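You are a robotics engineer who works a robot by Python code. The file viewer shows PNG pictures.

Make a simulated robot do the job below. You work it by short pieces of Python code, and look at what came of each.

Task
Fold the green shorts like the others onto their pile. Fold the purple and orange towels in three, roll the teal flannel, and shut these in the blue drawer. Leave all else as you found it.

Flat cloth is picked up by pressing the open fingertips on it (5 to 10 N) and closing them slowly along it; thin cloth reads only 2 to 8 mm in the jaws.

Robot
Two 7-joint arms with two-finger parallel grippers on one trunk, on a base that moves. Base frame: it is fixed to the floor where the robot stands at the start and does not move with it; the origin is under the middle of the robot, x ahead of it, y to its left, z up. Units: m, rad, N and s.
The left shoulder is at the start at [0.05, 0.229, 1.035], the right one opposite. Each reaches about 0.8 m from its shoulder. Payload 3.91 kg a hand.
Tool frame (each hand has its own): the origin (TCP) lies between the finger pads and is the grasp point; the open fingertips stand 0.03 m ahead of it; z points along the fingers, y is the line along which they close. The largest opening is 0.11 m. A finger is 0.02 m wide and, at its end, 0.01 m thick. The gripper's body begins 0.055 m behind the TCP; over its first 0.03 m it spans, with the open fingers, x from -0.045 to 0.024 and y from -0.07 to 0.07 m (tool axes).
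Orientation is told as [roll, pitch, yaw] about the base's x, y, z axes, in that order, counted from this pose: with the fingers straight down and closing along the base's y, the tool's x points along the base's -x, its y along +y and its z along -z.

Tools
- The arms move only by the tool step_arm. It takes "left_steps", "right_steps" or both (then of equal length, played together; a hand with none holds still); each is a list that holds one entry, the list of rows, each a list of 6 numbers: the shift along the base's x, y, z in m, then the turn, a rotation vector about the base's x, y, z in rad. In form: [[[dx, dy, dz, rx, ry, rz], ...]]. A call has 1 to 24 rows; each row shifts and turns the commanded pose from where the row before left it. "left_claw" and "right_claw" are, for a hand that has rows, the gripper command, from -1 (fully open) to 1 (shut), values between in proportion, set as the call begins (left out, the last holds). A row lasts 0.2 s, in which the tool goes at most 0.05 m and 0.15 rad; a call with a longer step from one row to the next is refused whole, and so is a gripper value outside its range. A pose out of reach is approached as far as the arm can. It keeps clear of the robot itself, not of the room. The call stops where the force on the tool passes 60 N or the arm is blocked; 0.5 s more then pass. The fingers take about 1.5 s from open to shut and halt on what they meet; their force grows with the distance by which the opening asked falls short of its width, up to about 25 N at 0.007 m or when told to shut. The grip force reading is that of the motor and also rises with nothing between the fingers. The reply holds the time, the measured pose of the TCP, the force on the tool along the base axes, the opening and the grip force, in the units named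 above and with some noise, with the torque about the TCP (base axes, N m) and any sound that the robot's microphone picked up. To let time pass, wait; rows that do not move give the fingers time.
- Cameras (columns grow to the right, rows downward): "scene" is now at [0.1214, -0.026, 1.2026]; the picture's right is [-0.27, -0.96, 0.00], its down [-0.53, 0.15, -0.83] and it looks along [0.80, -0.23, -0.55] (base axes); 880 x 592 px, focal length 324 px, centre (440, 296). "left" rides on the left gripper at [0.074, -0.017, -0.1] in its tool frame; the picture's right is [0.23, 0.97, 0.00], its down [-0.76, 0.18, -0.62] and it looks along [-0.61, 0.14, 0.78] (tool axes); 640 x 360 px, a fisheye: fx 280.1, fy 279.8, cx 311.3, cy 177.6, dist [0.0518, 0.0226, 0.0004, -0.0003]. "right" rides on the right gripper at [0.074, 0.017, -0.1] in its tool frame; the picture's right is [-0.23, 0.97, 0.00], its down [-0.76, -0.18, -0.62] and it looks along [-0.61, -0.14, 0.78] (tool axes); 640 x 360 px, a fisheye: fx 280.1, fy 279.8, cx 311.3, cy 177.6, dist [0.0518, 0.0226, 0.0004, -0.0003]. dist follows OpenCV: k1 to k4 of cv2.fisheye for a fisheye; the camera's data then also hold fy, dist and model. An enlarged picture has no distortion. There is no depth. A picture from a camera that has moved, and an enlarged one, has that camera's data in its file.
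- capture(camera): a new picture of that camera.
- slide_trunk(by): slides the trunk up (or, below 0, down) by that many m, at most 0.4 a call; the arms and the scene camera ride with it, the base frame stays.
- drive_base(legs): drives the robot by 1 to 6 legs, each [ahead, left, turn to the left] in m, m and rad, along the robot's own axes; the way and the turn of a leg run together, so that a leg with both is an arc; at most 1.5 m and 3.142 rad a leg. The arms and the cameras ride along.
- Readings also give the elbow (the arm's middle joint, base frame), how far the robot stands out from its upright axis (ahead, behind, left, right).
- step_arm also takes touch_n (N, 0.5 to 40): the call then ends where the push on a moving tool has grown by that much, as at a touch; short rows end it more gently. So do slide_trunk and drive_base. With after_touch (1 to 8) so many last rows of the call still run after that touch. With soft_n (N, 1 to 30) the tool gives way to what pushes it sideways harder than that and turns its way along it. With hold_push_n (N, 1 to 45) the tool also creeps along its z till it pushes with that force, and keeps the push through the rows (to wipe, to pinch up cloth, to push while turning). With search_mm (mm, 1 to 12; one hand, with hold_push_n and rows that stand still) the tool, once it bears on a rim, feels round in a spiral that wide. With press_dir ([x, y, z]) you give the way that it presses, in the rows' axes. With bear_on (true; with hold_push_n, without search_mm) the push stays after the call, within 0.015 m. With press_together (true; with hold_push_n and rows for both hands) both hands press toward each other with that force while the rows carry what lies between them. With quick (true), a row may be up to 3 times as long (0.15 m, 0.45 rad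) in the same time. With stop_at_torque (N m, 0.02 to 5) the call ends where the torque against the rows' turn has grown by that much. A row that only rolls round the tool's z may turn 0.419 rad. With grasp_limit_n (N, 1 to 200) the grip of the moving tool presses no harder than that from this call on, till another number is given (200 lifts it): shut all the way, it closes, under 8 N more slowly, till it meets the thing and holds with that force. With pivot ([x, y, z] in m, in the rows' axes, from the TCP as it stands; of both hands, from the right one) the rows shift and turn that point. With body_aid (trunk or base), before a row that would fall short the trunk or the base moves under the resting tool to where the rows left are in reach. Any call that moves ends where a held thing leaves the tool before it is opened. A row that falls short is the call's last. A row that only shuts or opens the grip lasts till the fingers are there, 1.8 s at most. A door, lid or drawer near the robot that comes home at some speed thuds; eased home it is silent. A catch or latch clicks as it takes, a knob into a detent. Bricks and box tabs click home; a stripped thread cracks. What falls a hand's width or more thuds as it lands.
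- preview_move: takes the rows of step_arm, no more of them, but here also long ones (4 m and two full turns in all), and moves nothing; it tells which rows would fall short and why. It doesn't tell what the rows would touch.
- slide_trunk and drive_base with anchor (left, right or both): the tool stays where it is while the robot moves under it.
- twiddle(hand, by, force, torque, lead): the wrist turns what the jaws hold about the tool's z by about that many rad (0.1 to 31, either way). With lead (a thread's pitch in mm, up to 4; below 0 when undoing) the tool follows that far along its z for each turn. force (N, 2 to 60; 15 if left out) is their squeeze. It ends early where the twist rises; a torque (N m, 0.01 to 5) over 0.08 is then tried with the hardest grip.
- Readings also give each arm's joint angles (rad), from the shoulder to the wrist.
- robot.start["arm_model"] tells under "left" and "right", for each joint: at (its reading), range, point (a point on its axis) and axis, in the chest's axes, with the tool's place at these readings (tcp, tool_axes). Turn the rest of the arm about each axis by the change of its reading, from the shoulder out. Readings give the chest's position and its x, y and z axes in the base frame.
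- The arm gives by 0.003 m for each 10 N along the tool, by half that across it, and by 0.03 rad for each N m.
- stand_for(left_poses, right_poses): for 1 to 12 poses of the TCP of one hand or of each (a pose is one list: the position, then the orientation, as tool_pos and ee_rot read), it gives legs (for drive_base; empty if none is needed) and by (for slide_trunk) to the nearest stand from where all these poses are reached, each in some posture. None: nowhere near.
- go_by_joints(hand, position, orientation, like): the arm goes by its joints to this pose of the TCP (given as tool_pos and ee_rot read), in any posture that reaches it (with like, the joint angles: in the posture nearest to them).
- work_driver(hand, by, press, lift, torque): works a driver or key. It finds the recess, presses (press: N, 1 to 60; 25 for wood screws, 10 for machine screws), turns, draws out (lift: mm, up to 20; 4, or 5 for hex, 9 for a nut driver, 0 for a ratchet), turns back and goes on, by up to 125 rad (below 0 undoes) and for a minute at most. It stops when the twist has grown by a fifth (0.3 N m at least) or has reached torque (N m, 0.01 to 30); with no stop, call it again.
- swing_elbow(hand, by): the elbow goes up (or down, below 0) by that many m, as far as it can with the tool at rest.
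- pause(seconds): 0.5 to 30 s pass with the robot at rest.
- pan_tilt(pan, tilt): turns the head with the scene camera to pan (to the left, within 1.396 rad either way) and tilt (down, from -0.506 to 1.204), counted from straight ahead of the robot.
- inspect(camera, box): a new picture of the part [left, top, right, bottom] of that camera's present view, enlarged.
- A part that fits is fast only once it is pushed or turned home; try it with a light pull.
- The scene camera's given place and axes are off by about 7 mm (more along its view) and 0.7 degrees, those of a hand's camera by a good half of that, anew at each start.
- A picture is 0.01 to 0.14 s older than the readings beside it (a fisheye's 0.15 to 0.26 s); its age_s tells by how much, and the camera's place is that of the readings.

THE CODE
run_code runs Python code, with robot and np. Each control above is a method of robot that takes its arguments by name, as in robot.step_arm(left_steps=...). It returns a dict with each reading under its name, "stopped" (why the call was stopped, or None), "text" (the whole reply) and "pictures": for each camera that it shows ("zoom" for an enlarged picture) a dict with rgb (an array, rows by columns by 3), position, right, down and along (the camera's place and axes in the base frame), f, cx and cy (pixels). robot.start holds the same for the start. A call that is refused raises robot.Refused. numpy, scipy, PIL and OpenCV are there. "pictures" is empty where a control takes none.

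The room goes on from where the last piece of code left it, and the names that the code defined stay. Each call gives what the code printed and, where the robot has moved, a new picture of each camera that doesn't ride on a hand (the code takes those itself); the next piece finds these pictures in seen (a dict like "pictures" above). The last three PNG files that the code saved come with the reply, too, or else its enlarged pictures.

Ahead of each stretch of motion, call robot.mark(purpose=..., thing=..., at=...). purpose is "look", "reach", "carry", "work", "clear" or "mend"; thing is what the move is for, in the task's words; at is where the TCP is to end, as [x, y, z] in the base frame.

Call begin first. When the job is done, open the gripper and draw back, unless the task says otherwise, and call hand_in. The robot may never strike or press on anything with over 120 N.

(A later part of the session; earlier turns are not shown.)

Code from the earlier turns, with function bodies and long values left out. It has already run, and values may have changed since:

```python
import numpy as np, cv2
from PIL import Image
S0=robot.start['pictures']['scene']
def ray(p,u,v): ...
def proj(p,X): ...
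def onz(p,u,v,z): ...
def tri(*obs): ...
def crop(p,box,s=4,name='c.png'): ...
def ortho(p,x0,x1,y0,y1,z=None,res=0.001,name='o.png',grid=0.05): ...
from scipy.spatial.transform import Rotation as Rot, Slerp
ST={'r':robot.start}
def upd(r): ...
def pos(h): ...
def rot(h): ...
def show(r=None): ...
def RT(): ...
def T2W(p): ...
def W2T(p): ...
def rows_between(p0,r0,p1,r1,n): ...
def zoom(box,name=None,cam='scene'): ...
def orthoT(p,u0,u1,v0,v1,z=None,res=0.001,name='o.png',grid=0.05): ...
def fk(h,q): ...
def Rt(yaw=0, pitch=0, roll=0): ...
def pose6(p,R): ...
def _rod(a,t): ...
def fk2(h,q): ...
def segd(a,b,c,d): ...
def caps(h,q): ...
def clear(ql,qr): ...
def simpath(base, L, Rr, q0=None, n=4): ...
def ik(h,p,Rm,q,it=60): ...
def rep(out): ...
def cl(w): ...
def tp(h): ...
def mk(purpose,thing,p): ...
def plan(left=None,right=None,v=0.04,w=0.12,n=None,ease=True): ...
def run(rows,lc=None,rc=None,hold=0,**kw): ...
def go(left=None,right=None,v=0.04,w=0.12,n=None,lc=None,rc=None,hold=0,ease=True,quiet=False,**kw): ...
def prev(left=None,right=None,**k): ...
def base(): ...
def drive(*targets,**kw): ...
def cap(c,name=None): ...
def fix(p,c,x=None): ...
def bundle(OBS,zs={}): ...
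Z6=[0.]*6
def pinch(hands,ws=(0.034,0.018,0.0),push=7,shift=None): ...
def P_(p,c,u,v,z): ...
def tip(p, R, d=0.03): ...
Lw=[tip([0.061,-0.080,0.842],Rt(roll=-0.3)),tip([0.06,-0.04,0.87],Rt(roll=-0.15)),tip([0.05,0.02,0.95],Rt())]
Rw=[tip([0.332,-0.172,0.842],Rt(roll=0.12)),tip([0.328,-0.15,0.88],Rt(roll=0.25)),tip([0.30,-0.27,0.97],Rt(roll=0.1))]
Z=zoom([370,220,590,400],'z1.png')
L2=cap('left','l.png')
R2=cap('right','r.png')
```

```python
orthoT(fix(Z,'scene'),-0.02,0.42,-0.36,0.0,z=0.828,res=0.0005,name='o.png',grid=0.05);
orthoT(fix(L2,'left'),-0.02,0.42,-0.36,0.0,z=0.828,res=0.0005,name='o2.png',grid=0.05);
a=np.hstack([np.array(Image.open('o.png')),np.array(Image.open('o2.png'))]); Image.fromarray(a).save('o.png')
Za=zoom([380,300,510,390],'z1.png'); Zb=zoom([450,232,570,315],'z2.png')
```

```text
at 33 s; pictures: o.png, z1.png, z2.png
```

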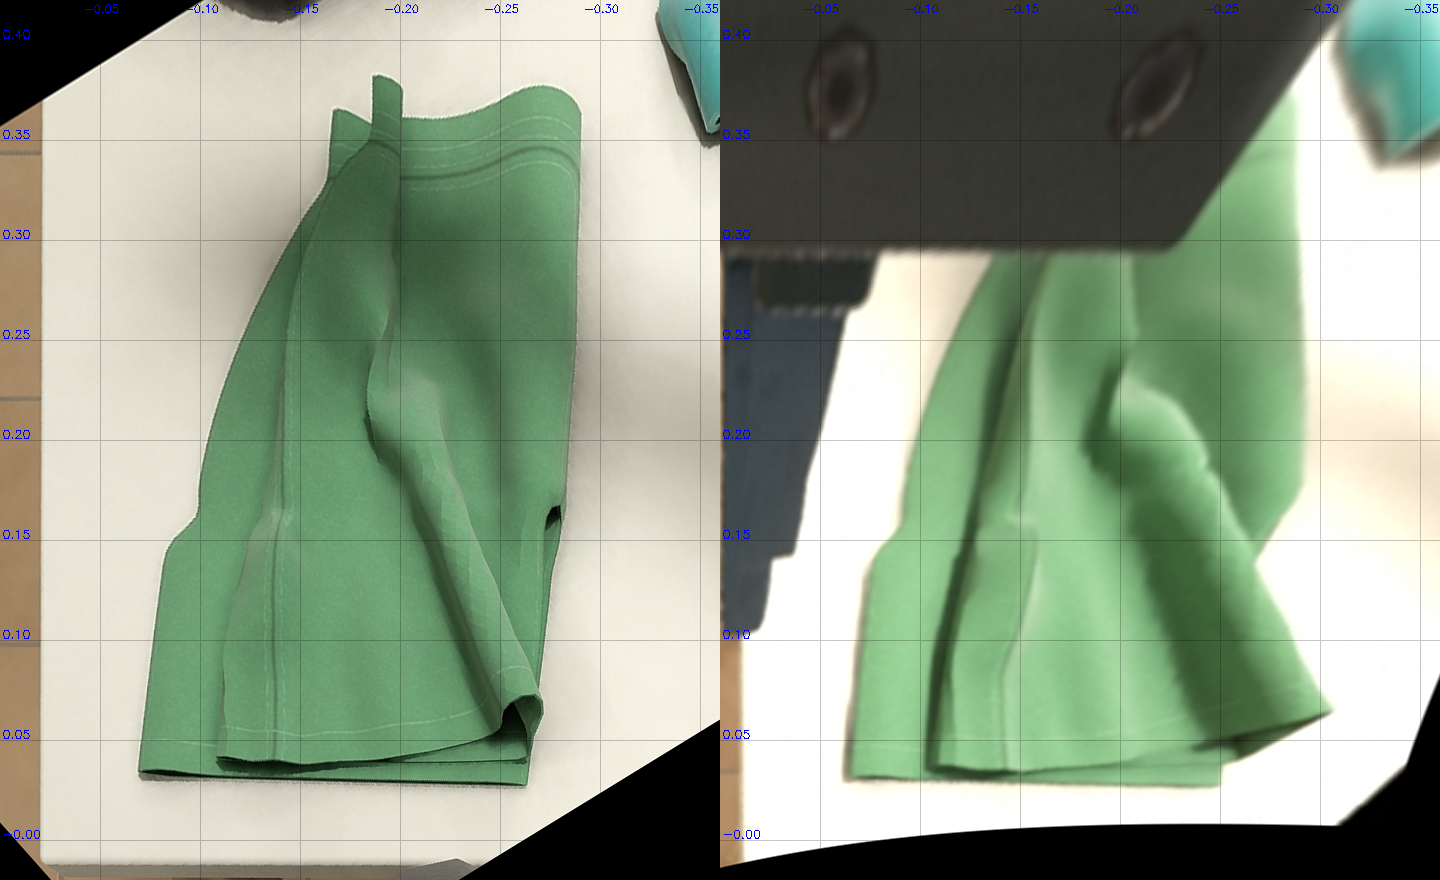

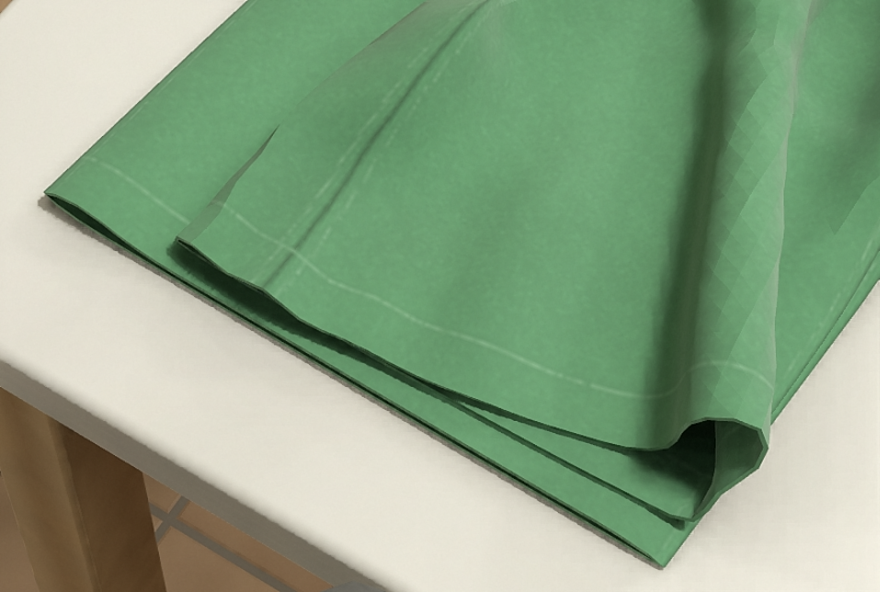

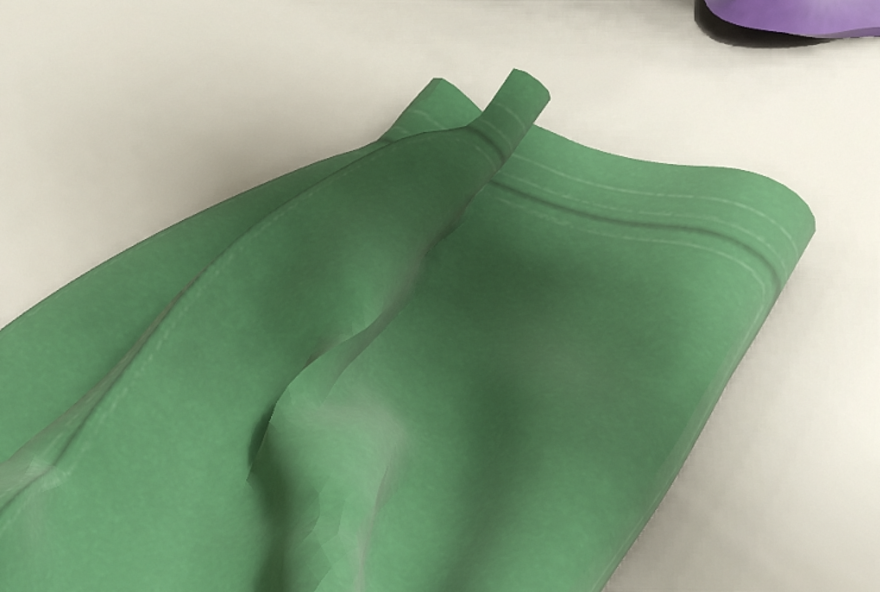

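```python
mk('mend','green shorts',[0.08,-0.142,0.86])
r=go([([0.07,-0.11,0.92],Rt()),([0.08,-0.142,0.88],Rt())],None,lc=cl(0.03),v=0.04)
L3=cap('left','l.png'); crop(L3,(200,40,460,240),4,'a.png')
Z3=zoom([380,280,510,390],'z1.png')
```

```text
left tab [ 0.0811 -0.1422  0.879 ] rot [ 0.     0.007 -0.136] F [0.3, 0.0, 0.2] gap 0.0296 0.0
right tab [ 0.2994 -0.2726  1.    ] rot [ 0.096  0.    -0.136] F [0.2, 0.0, 0.1] gap 0.0345 0.1
stopped None t 34.5
at 35 s; pictures: scene, l.png, a.png, z1.png
```

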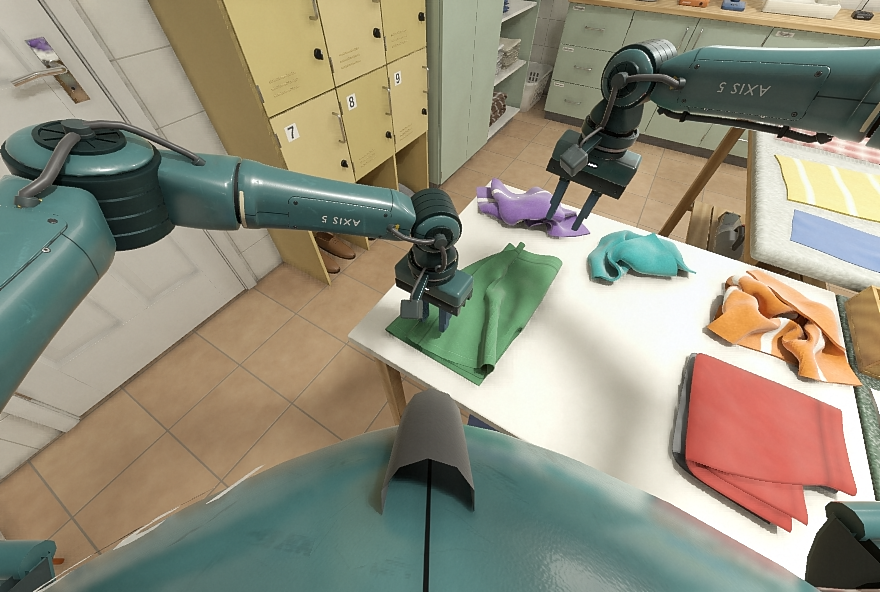

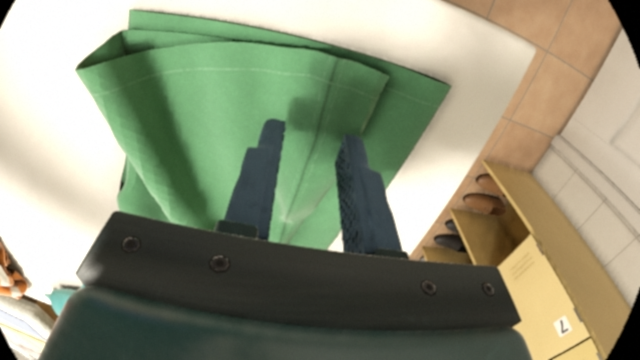

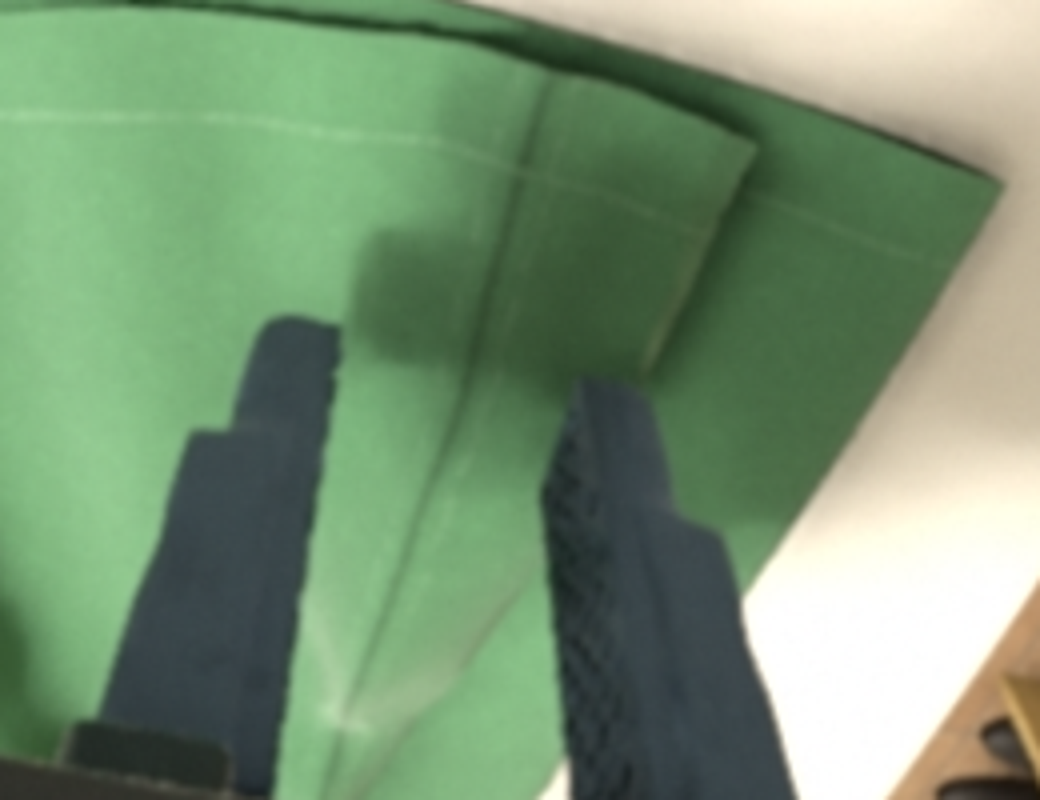

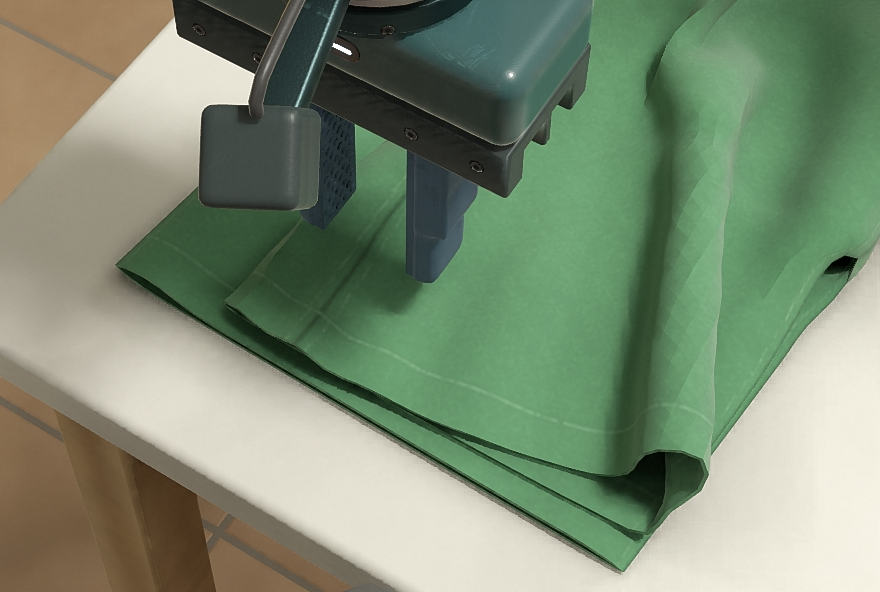

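```python
print('seam',P_(L3,'left',338,58,0.834),P_(L3,'left',318,133,0.834),'fold',P_(L3,'left',389,77,0.834),P_(L3,'left',362,133,0.834),'LL',P_(L3,'left',450,86,0.822))
r=go([([0.08,-0.141,0.846],Rt())],None,n=8,ease=False,touch_n=2)
pinch(['left'],ws=(0.016,0.0),push=4,shift={'left':[0,-0.009,0]})
p=tp('left')
r=go([(p+[0,0.012,0.022],Rt(roll=-0.1))],None,v=0.015)
L3=cap('left','l.png'); crop(L3,(200,40,460,240),4,'a.png')
Z3=zoom([380,280,510,390],'z1.png')
```

```text
seam [ 0.0369 -0.1407  0.834 ] [ 0.0822 -0.1401  0.834 ] fold [ 0.0396 -0.1115  0.834 ] [ 0.0761 -0.1149  0.834 ] LL [ 0.0361 -0.068   0.822 ]
left tab [ 0.0799 -0.1415  0.8546] rot [-0.003 -0.006 -0.138] F [0.0, 0.2, 1.7] gap 0.0296 0.1
right tab [ 0.2992 -0.2727  1.    ] rot [ 0.096  0.    -0.136] F [0.1, -0.1, 0.1] gap 0.0345 0.1
stopped stopped in row 8 (left hand): the force on the tool changed by as much as was asked; the commanded pose now lies on the row's line, as far along as the tool got t 36.7
[('left', 0.0157, 0.3, [0.7, 1.0, 2.6], 0.8542)] None
[('left', 0.002, 25.3, [-0.2, 1.0, 3.5], 0.854)] None
left tab [ 0.0802 -0.1378  0.8747] rot [-0.105  0.003 -0.142] F [0.1, 0.1, 0.1] gap 0.002 25.1
right tab [ 0.2994 -0.2727  1.    ] rot [ 0.096  0.    -0.136] F [0.1, -0.2, 0.1] gap 0.0345 0.1
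stopped None t 39.8
at 40 s; pictures: scene, l.png, a.png, z1.png
```

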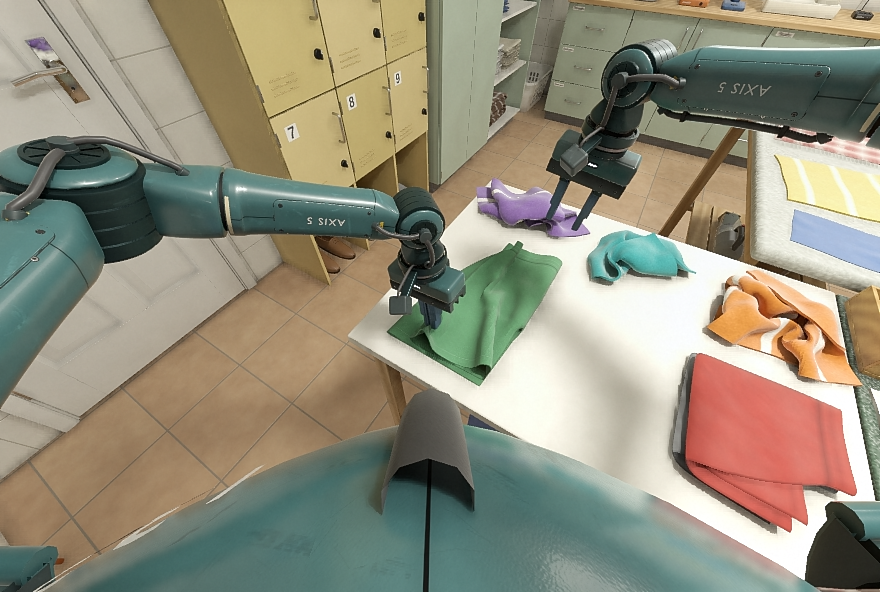

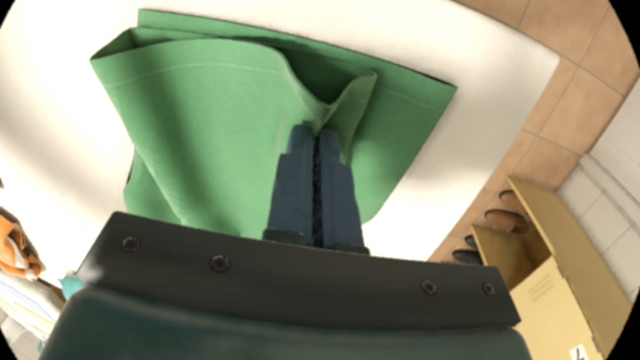

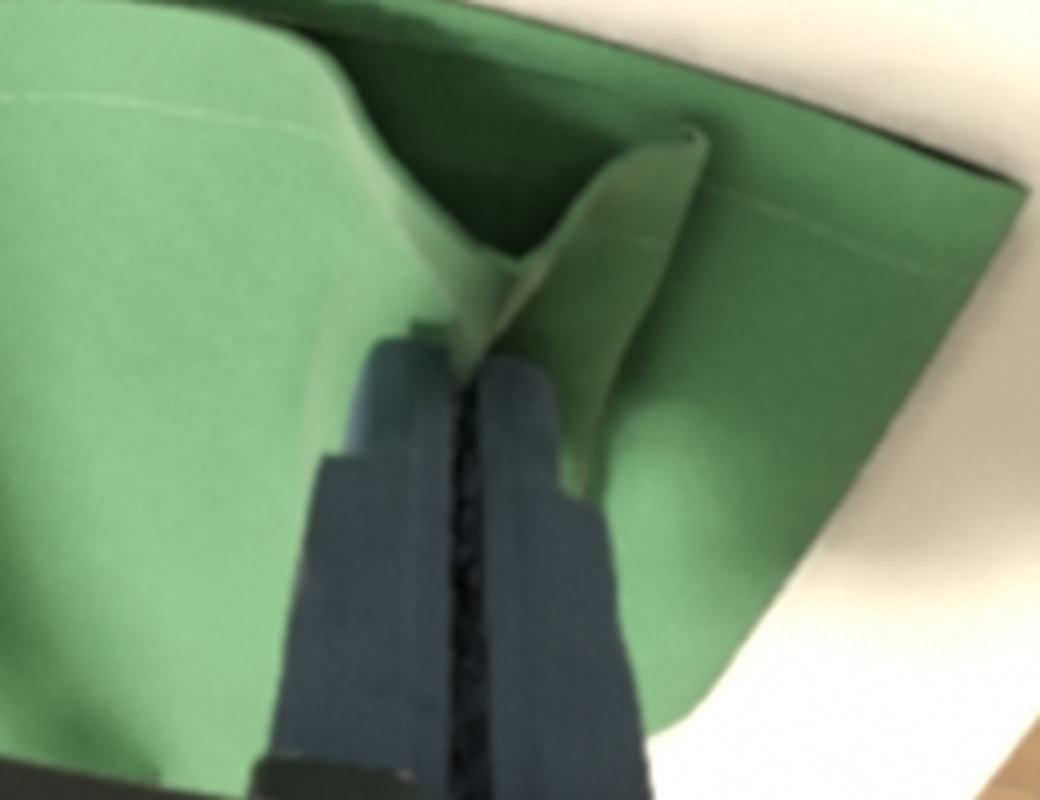

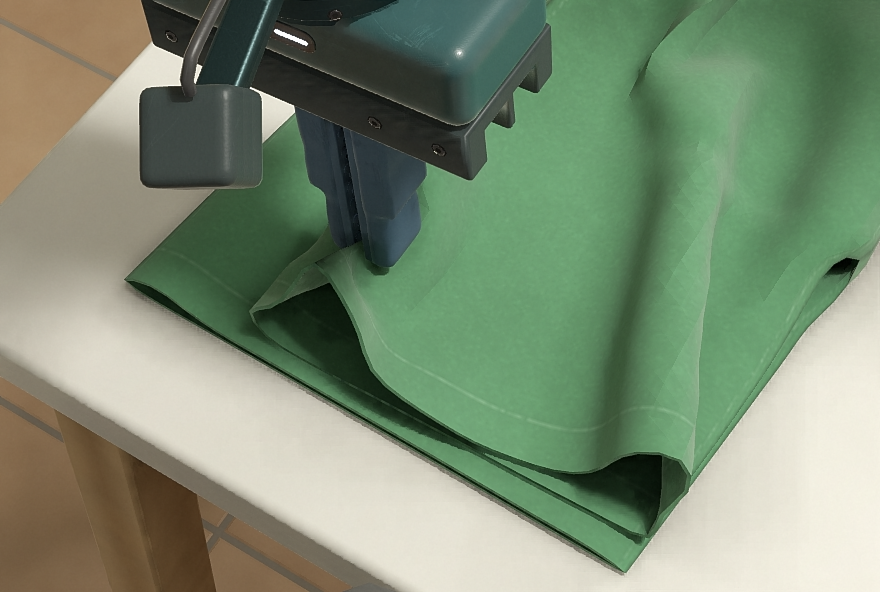

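```python
mk('mend','green shorts',[0.08,-0.068,0.86])
r=go([tip([0.079,-0.11,0.858],Rt(roll=-0.35)),tip([0.078,-0.084,0.836],Rt(roll=-0.65))],None,v=0.015)
L3=cap('left','l.png')
Z3=zoom([370,220,590,400],'z1.png')
```

```text
left tab [ 0.0765 -0.0691  0.8638] rot [-0.613  0.    -0.131] F [0.1, -0.1, 0.1] gap 0.002 25.1
right tab [ 0.2996 -0.2727  0.9998] rot [ 0.096  0.    -0.136] F [0.1, -0.2, 0.0] gap 0.0345 0.1
stopped None t 42.4
at 42 s; pictures: scene, l.png, z1.png
```

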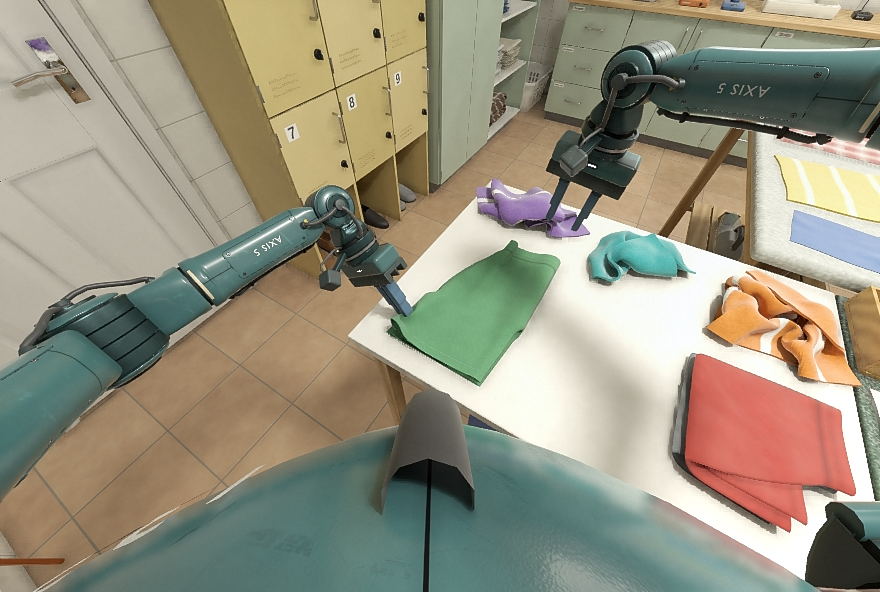

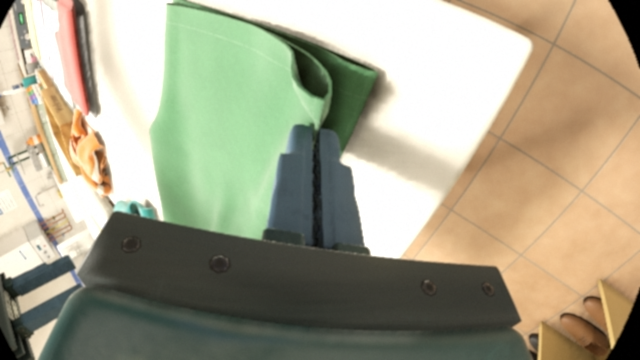

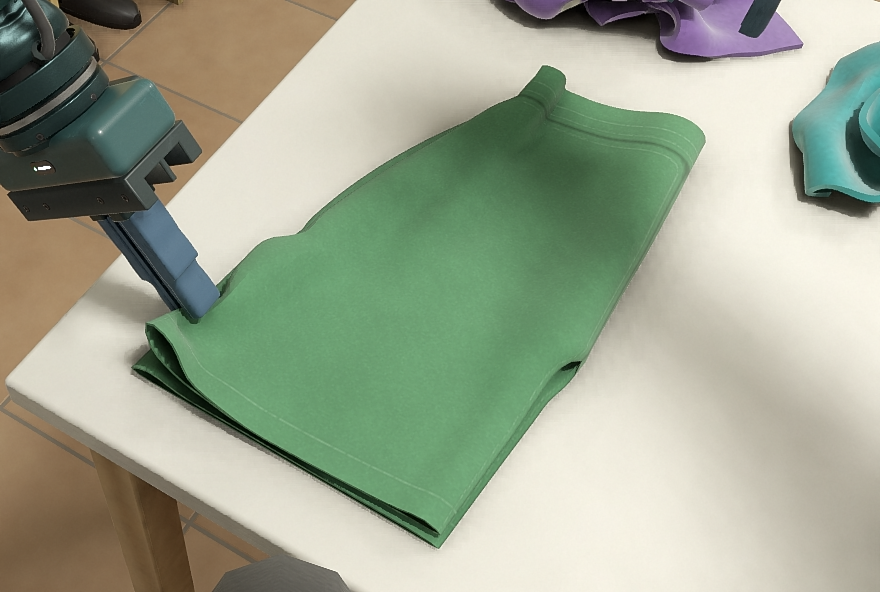

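```python
mk('clear','green shorts',[0.08,0.0,0.95])
r=run({'left':[Z6]*2},lc=cl(0.022))
r=go([tip([0.078,-0.055,0.85],Rt(roll=-0.55)),tip([0.08,0.0,0.93],Rt(roll=-0.1))],None,v=0.035)
L3=cap('left','l.png')
Z3=zoom([370,220,590,400],'z1.png')
orthoT(fix(Z3,'scene'),-0.03,0.42,-0.36,0.0,z=0.826,res=0.0006,name='o.png',grid=0.05);
```

```text
left tab [ 0.0763 -0.0628  0.865 ] rot [-0.606  0.005 -0.12 ] F [0.0, 0.2, 0.5] gap 0.022 0.0
right tab [ 0.2993 -0.2725  1.    ] rot [ 0.096  0.    -0.136] F [0.1, -0.2, 0.1] gap 0.0345 0.0
stopped None t 43.6
at 44 s; pictures: scene, l.png, z1.png, o.png
```

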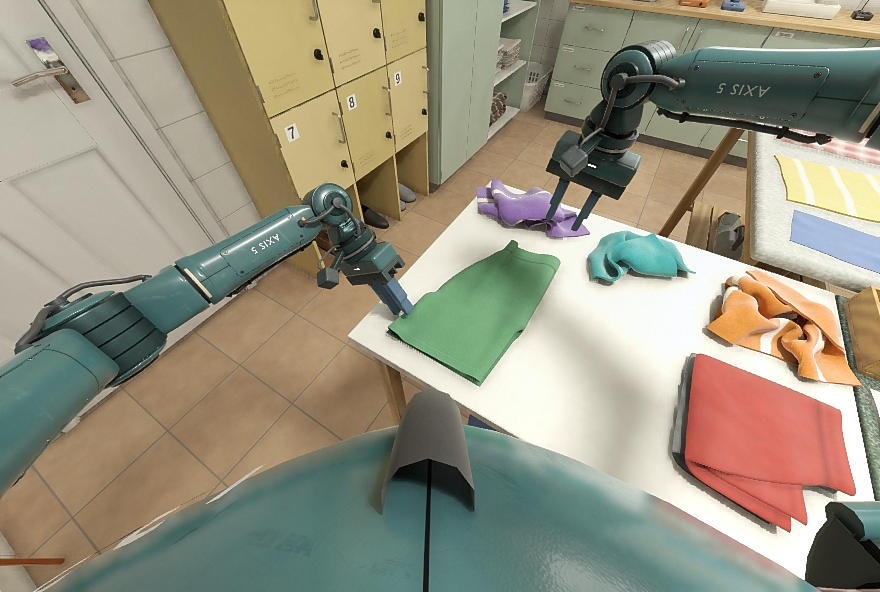

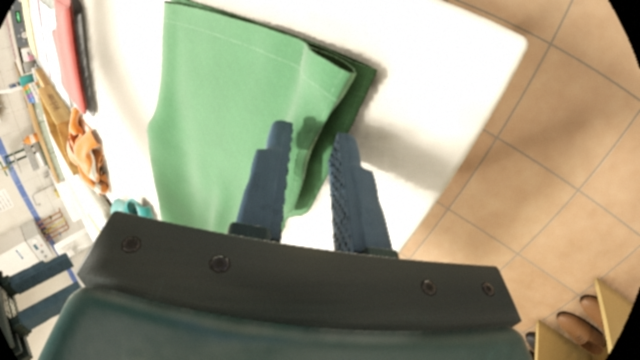

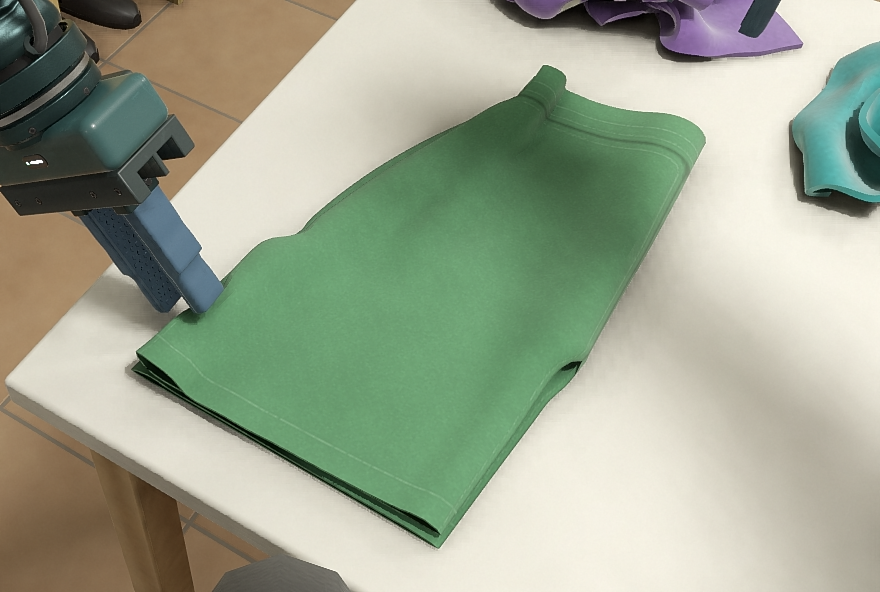

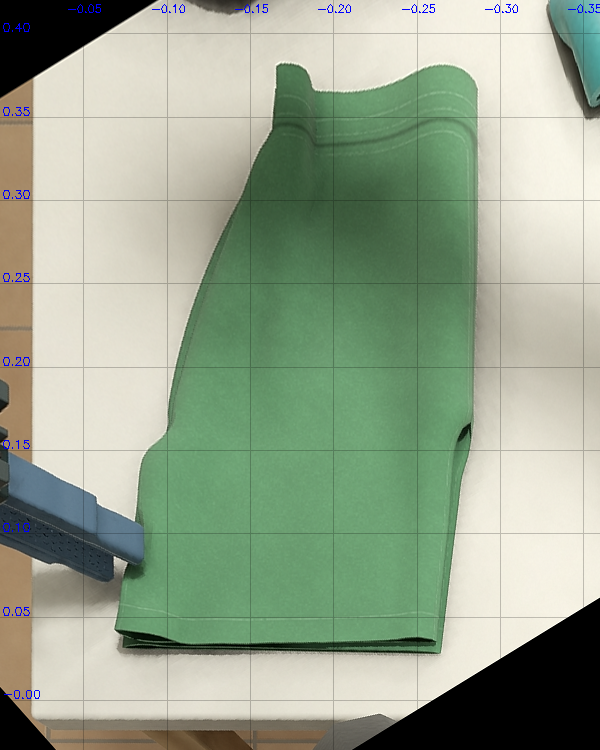

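```python
print(ST['r']['text']); print(ST['r'].keys())
```

```text
t: 43.6
left_tool_pos: [0.6033, 0.0543, 0.865]
left_ee_rot: [-0.606, 0.005, -0.12]
left_ft_force: [0.0, 0.2, 0.5]
left_moment: [0.01, 0.0, 0.0]
left_finger_gap: 0.022
left_finger_force: 0.0
left_joint angles: [0.972, 0.449, -1.103, 1.276, -1.531, 1.487, -3.011]
left_elbow: [0.3241, 0.2271, 1.032]
left hand out of reach, approached as far as the arm can: row 1 (row 1: joint 7 at its end (1 is at the shoulder); short by 0.008 m and 0.017 rad)
right_tool_pos: [0.7956, -0.1839, 1.0]
right_ee_rot: [0.096, 0.0, -0.136]
right_ft_force: [0.1, -0.2, 0.1]
right_moment: [0.03, 0.02, 0.01]
right_finger_gap: 0.0345
right_finger_force: 0.0
right_joint angles: [1.803, 0.663, -1.936, 1.388, -1.314, 1.3, -1.92]
right_elbow: [0.64, -0.4558, 1.2382]
left joints allow a turn about the tool's z of: [0.0, -5.934]
trunk travel left (down, up): [-0.406, 0.097]
robot x, y, heading: [0.1972, -0.2113, 0.425]
stands out: [0.6, 0.3, 0.42, 0.47]
chest position: [0.1998, -0.2096, 1.1865]
chest axes: [[0.9123, 0.4096, 0.0], [-0.4096, 0.9123, -0.0001], [0.0, 0.0001, 1.0]]
head pan, tilt: [-0.002, 0.901]
dict_keys(['stopped', 'text', 't', 'left_tool_pos', 'left_ee_rot', 'left_ft_force', 'left_moment', 'left_finger_gap', 'left_finger_force', 'left_joint angles', 'left_elbow', 'left hand out of reach, approached as far as the arm can', 'right_tool_pos', 'right_ee_rot', 'right_ft_force', 'right_moment', 'right_finger_gap', 'right_finger_force', 'right_joint angles', 'right_elbow', "left joints allow a turn about the tool's z of", 'trunk travel left (down, up)', 'robot x, y, heading', 'stands out', 'chest position', 'chest axes', 'head pan, tilt', 'pictures'])
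at 44 s; pictures: none, as the robot has not moved
```

```python
def show(r=None):
    r=r or ST['r']
    for h in ('left','right'):
        print(h,W2T(r[h+'_tool_pos']),'rpy',(RT().inv()*Rot.from_euler('xyz',r[h+'_ee_rot'])).as_euler('xyz').round(2),'F',r[h+'_ft_force'],'gap',r[h+'_finger_gap'],r[h+'_finger_force'],'q',np.round(r[h+'_joint angles'],2))
    for l in r['text'].split('\n'):
        if 'reach' in l or 'sound' in l or 'heard' in l or 'short' in l: print('!!',l)
    print('stopped',r['stopped'],'t',r['t'])
def short(r): return bool(r['stopped']) or any('out of reach' in k for k in r)
def run(rows,lc=None,rc=None,hold=0,**kw):
    rows={h:x+[[0.]*6]*hold for h,x in rows.items()}
    N=len(next(iter(rows.values()))); parts=int(np.ceil(N/24)); m=int(np.ceil(N/parts))
    for i in range(parts):
        a={h+'_steps':[x[i*m:(i+1)*m]] for h,x in rows.items()}
        if i==0:
            if lc is not None: a['left_claw']=lc
            if rc is not None: a['right_claw']=rc
        r=upd(robot.step_arm(**a,**kw))
        if short(r): break
    return r
print('leg',W2T(onz(fix(S0,'scene'),363,561,0)),W2T(onz(fix(S0,'scene'),587,520,0)))
mk('reach','green shorts',[0.105,-0.188,0.86])
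Lw=[([0.08,-0.075,0.895],Rt(0.15,0,-0.4)),([0.10,-0.16,0.905],Rt(0.3)),([0.105,-0.188,0.875],Rt(0.3))]
prev(Lw)
r=go(Lw,None,lc=cl(0.09),v=0.035)
assert not short(r)
r=go([([0.105,-0.188,0.846],Rt(0.3))],None,n=7,ease=False,touch_n=2)
mk('work','green shorts',[0.035,-0.188,0.855])
d=RT().apply([-0.005,0,0]); row=[float(d[0]),float(d[1]),0,0,0,0]
r=upd(robot.step_arm(left_steps=[[row]*4],hold_push_n=3)); show()
L3=cap('left','l.png')
Z4=zoom([370,220,590,400],'z1.png')
orthoT(fix(Z4,'scene'),-0.05,0.42,-0.36,0.0,z=0.826,res=0.0006,name='o.png',grid=0.05);
```

```text
leg [ 0.0246 -0.0406  0.    ] [ 0.0271 -0.7655  0.    ]
every row is in reach
left [ 0.1051 -0.1886  0.8753] rpy [ 0.  -0.   0.3] F [0.0, 0.0, 0.4] gap 0.0896 0.0 q [ 1.14  0.09 -1.41  1.43 -2.01  1.62 -2.11]
right [ 0.2993 -0.2726  1.0001] rpy [0.1 0.  0. ] F [0.1, 0.0, 0.1] gap 0.0345 0.1 q [ 1.8   0.66 -1.94  1.39 -1.31  1.3  -1.92]
stopped None t 45.9
left [ 0.1044 -0.188   0.854 ] rpy [ 0.  -0.   0.3] F [0.1, 0.4, 1.7] gap 0.0896 0.1 q [ 1.11  0.09 -1.44  1.4  -2.04  1.58 -2.12]
right [ 0.2991 -0.2727  0.9999] rpy [0.1 0.  0. ] F [-0.1, -0.2, 0.1] gap 0.0345 0.0 q [ 1.8   0.66 -1.94  1.39 -1.31  1.3  -1.92]
stopped stopped in row 7 (left hand): the force on the tool changed by as much as was asked; the commanded pose now lies on the row's line, as far along as the tool got t 47.8
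left [ 0.0849 -0.1873  0.8533] rpy [-0.   0.   0.3] F [1.7, -0.1, 3.0] gap 0.0896 0.1 q [ 1.1   0.14 -1.44  1.5  -2.04  1.59 -2.08]
right [ 0.2993 -0.2727  0.9999] rpy [0.1 0.  0. ] F [-0.1, -0.1, 0.2] gap 0.0345 0.0 q [ 1.8   0.66 -1.94  1.39 -1.31  1.3  -1.92]
stopped None t 49.0
at 49 s; pictures: scene, l.png, z1.png, o.png
```

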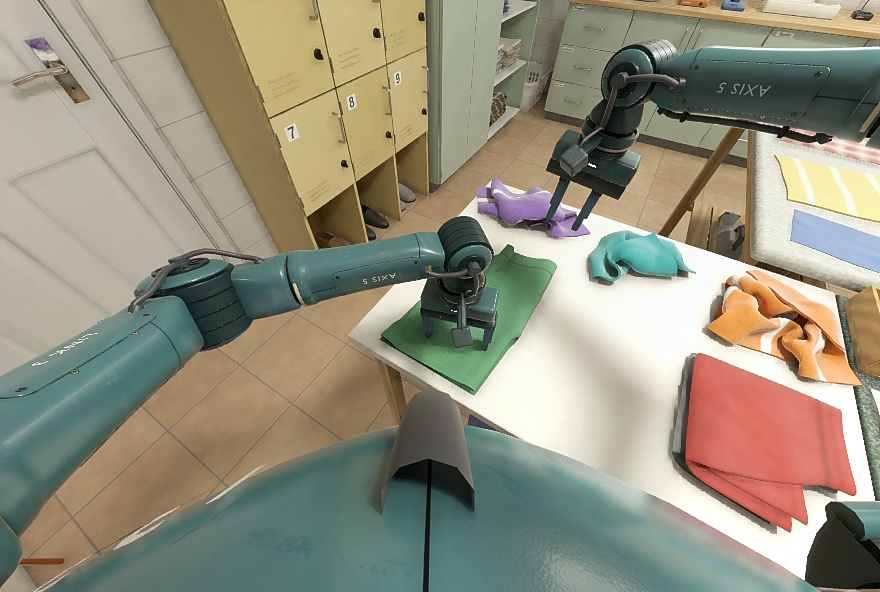

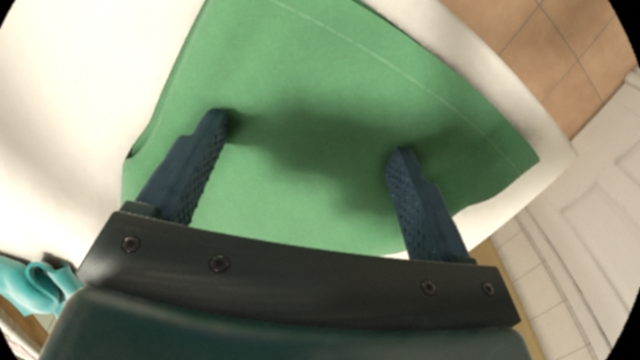

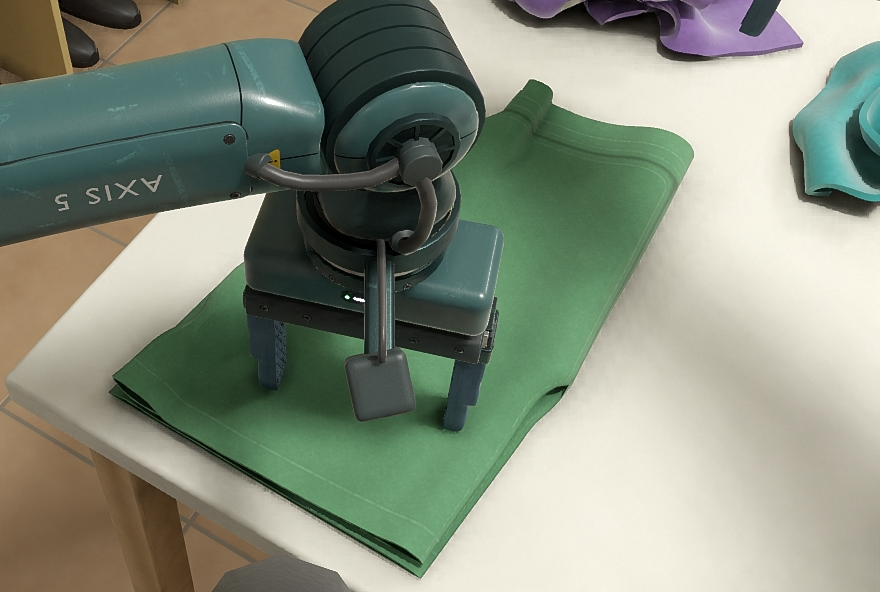

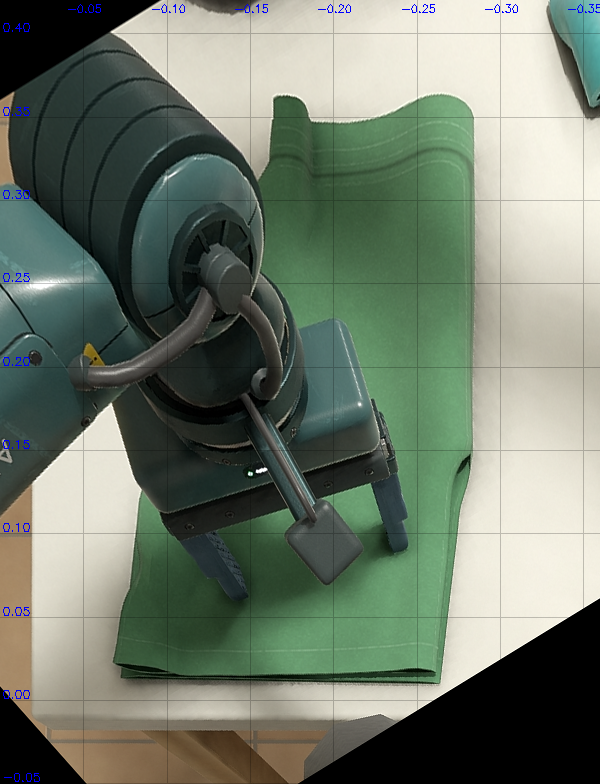

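```python
r=upd(robot.step_arm(left_steps=[[[row[0]*1.25,row[1]*1.25,0,0,0,0]]*8],hold_push_n=3)); show()
mk('clear','green shorts',[-0.02,0.03,1.05])
p=tp('left')
r=go([(p+[0,0,0.05],Rt(0.3)),([0.0,-0.06,1.0],Rt(0.45)),([-0.09,0.06,1.07],Rt(0.6))],None,v=0.045)
Z4=zoom([350,220,590,420],'z1.png')
orthoT(fix(Z4,'scene'),-0.08,0.40,-0.36,0.0,z=0.826,res=0.0006,name='o.png',grid=0.05);
```

```text
left [ 0.0343 -0.1875  0.8532] rpy [-0.    0.01  0.3 ] F [1.6, -0.3, 3.6] gap 0.0896 0.0 q [ 1.06  0.25 -1.47  1.73 -2.05  1.61 -1.96]
right [ 0.2993 -0.2727  1.    ] rpy [0.1 0.  0. ] F [-0.1, -0.1, 0.1] gap 0.0345 0.1 q [ 1.8   0.66 -1.94  1.39 -1.31  1.3  -1.92]
stopped None t 51.3
left [-0.0906  0.0594  1.0691] rpy [-0.   -0.01  0.59] F [0.4, -0.1, 0.0] gap 0.0896 0.0 q [ 1.51  1.08 -1.25  2.02 -1.48  1.82 -2.15]
right [ 0.2995 -0.2728  0.9999] rpy [0.1 0.  0. ] F [-0.2, 0.0, 0.1] gap 0.0345 0.0 q [ 1.8   0.66 -1.94  1.39 -1.31  1.3  -1.92]
stopped None t 54.1
at 54 s; pictures: scene, z1.png, o.png
```

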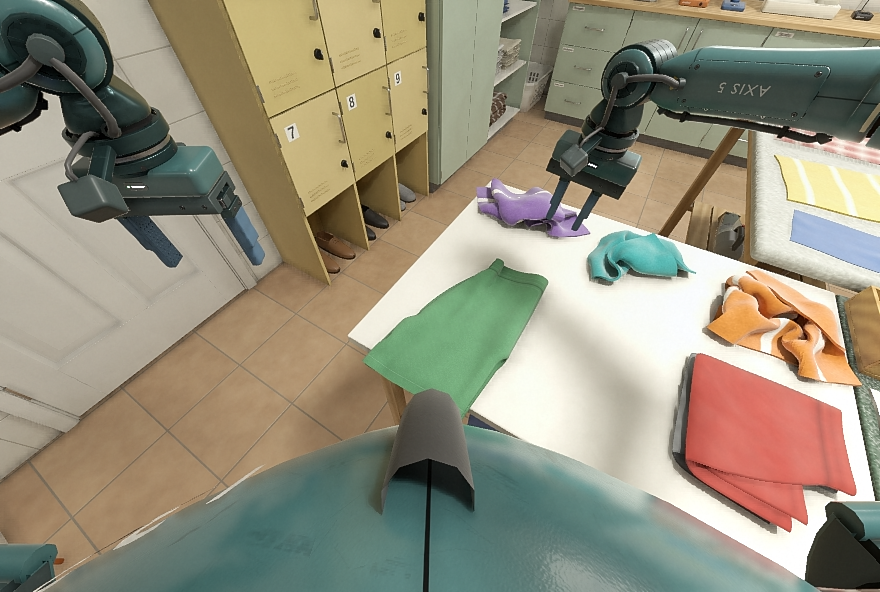

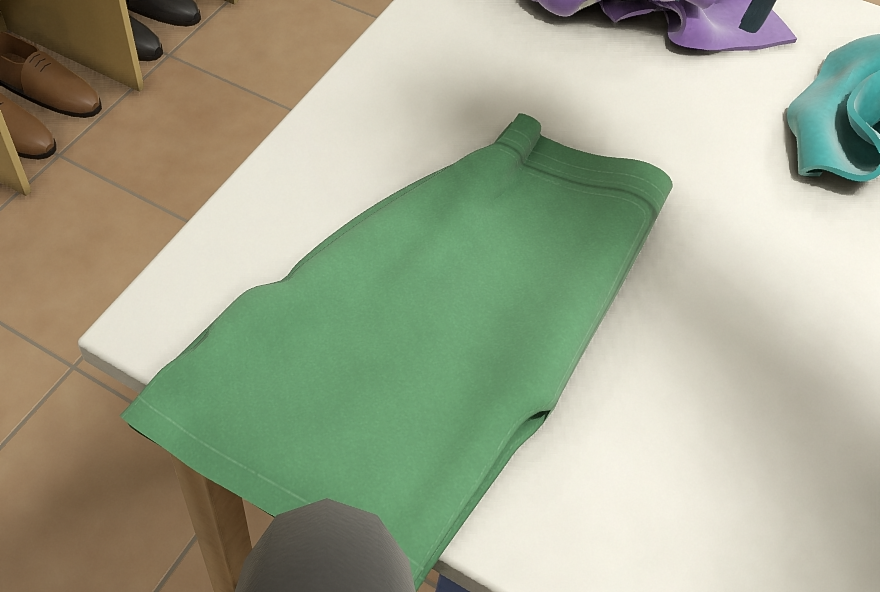

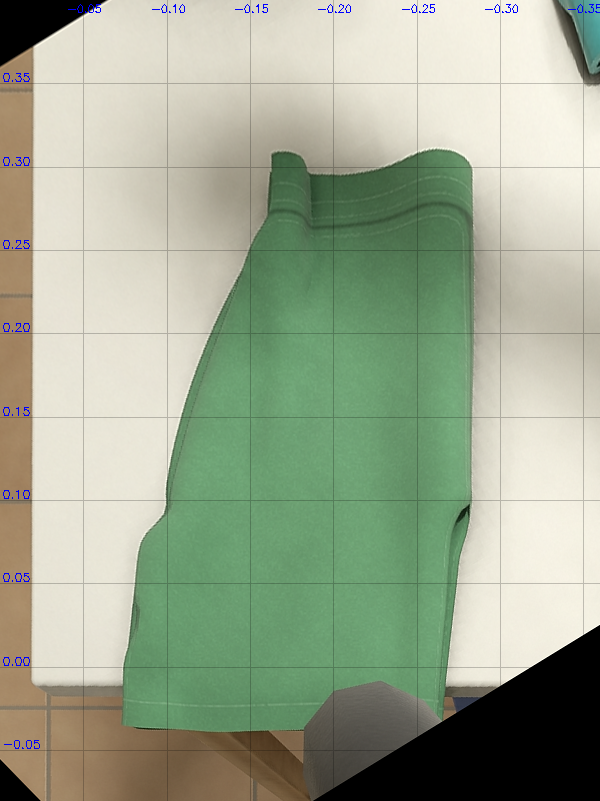

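```python
def Rs(th,yaw=0,spin=-np.pi/2):
    # fingers lean by th from straight down toward the heading 'yaw' (table frame); spin=-/+pi/2: closing in that plane
    return RT()*Rot.from_euler('z',yaw)*Rot.from_euler('y',-th)*Rot.from_euler('z',spin)
def sim1(h,b,P,q0=None,n=6):
    out=simpath(b,P if h=='left' else None,P if h=='right' else None,q0=q0,n=n)
    for o in out:
        q=o[3] if h=='left' else o[4]; pts=fk2(h,q)[2]
        print('  err %.3f clr %.2f'%(max(o[0],o[1]),o[2]),q.round(2),'elb',pts[3].round(2),'wr',pts[5].round(2))
    return {'left':out[-1][3],'right':out[-1][4]}
b=base()
q=sim1('right',b,[tip([0.267,-0.222,0.823],Rs(-0.09)),tip([0.245,-0.222,0.823],Rs(-0.24)),tip([0.13,-0.222,0.94],Rs(0.4))])
for b2 in [(-0.48,-0.22,0,1.186),(-0.50,-0.30,0.15,1.186),(-0.45,-0.10,0,1.186)]:
    print(b2)
    q2=sim1('right',b2,[tip([0.13,-0.222,0.94],Rs(0.4)),tip([0.0,-0.222,0.84],Rs(1.1)),tip([-0.012,-0.21,0.822],Rs(1.35)),tip([0.08,-0.21,1.03],Rs(0.3))],q0=q)
for b3 in [(-0.30,-0.50,0,1.186),(-0.30,-0.50,0.4,1.186)]:
    print(b3)
    sim1('right',b3,[tip([0.225,-0.56,1.03],Rs(0.1,1.57)),tip([0.225,-0.62,0.97],Rs(0.5,1.57)),tip([0.225,-0.70,0.86],Rs(1.1,1.57))],q0=q2)
```

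```text
err 0.000 clr 0.34 [ 1.55  0.36 -2.08  1.07 -1.23  1.14 -0.39] elb [ 0.35 -0.32 -0.02] wr [ 0.57 -0.17 -0.14]
  err 0.000 clr 0.34 [ 1.51  0.35 -2.03  1.   -1.12  1.24 -0.48] elb [ 0.35 -0.32 -0.03] wr [ 0.58 -0.18 -0.15]
  err 0.000 clr 0.17 [ 2.04  0.24 -2.21  1.97 -1.67  1.17  0.67] elb [ 0.33 -0.29  0.13] wr [ 0.37 -0.04 -0.04]
(-0.48, -0.22, 0, 1.186)
  err 0.000 clr 0.16 [ 1.79  0.05 -2.1   1.19 -1.54  1.01 -0.39] elb [ 0.35 -0.23  0.06] wr [ 0.52 -0.   -0.04]
  err 0.000 clr 0.19 [ 1.56 -0.11 -2.46  1.81 -2.77  1.5   0.94] elb [ 0.36 -0.18 -0.02] wr [ 0.28 -0.   -0.25]
  err 0.021 clr 0.20 [ 1.41 -0.26 -2.54  1.65 -2.83  1.74  1.02] elb [ 0.34 -0.14 -0.06] wr [ 0.25  0.03 -0.3 ]
  err 0.000 clr 0.11 [ 1.94  0.11 -1.94  1.31 -1.41  1.24 -0.41] elb [ 0.34 -0.24  0.1 ] wr [0.49 0.01 0.05]
(-0.5, -0.3, 0.15, 1.186)
  err 0.000 clr 0.18 [ 1.76  0.01 -2.1   1.04 -1.51  1.06 -0.36] elb [ 0.36 -0.22  0.05] wr [ 0.55 -0.   -0.04]
  err 0.000 clr 0.18 [ 1.58 -0.2  -2.46  1.65 -2.58  1.47  0.97] elb [ 0.35 -0.15 -0.01] wr [ 0.31  0.03 -0.25]
  err 0.000 clr 0.20 [ 1.35 -0.27 -2.51  1.46 -2.8   1.71  0.98] elb [ 0.33 -0.13 -0.08] wr [ 0.28  0.05 -0.32]
  err 0.000 clr 0.14 [ 1.85  0.07 -1.86  1.15 -1.49  1.34 -0.35] elb [ 0.35 -0.23  0.08] wr [0.52 0.01 0.05]
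(-0.45, -0.1, 0, 1.186)
  err 0.000 clr 0.24 [ 1.93  0.4  -2.23  1.57 -1.63  0.9  -0.36] elb [ 0.33 -0.33  0.09] wr [ 0.49 -0.12 -0.04]
  err 0.058 clr 0.24 [ 1.68  0.06 -2.54  2.12 -2.83  1.55  1.17] elb [ 0.36 -0.24  0.02] wr [ 0.26 -0.08 -0.21]
  err 0.072 clr 0.26 [ 1.47 -0.05 -2.54  1.96 -2.83  1.88  1.08] elb [ 0.36 -0.2  -0.05] wr [ 0.23 -0.04 -0.27]
  err 0.000 clr 0.20 [ 2.14  0.43 -2.16  1.69 -1.35  1.08 -0.44] elb [ 0.3  -0.34  0.15] wr [ 0.46 -0.11  0.05]
(-0.3, -0.5, 0, 1.186)
  err 0.000 clr 0.19 [ 1.91  0.33 -1.9   1.35 -1.15  1.36 -2.21] elb [ 0.33 -0.31  0.09] wr [ 0.52 -0.08  0.06]
  err 0.000 clr 0.29 [ 1.68  0.71 -1.81  1.49 -1.07  1.08 -2.51] elb [ 0.3  -0.42  0.02] wr [ 0.52 -0.23 -0.02]
  err 0.034 clr 0.34 [ 0.53  0.42 -0.09  1.18 -1.65  1.69 -2.97] elb [ 0.21 -0.35 -0.24] wr [ 0.51 -0.39 -0.21]
(-0.3, -0.5, 0.4, 1.186)
  err 0.000 clr 0.34 [ 2.15  0.94 -2.12  1.8  -1.22  1.34 -2.  ] elb [ 0.22 -0.47  0.1 ] wr [ 0.45 -0.28  0.06]
  err 0.000 clr 0.34 [ 2.02  1.38 -2.15  1.88 -1.17  1.05 -2.39] elb [ 0.12 -0.53  0.02] wr [ 0.4  -0.41 -0.02]
  err 0.023 clr 0.34 [ 0.07  0.49  0.6   1.45 -1.65  1.85 -2.97] elb [ 0.09 -0.39 -0.27] wr [ 0.33 -0.56 -0.22]
at 54 s; pictures: none, as the robot has not moved
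```

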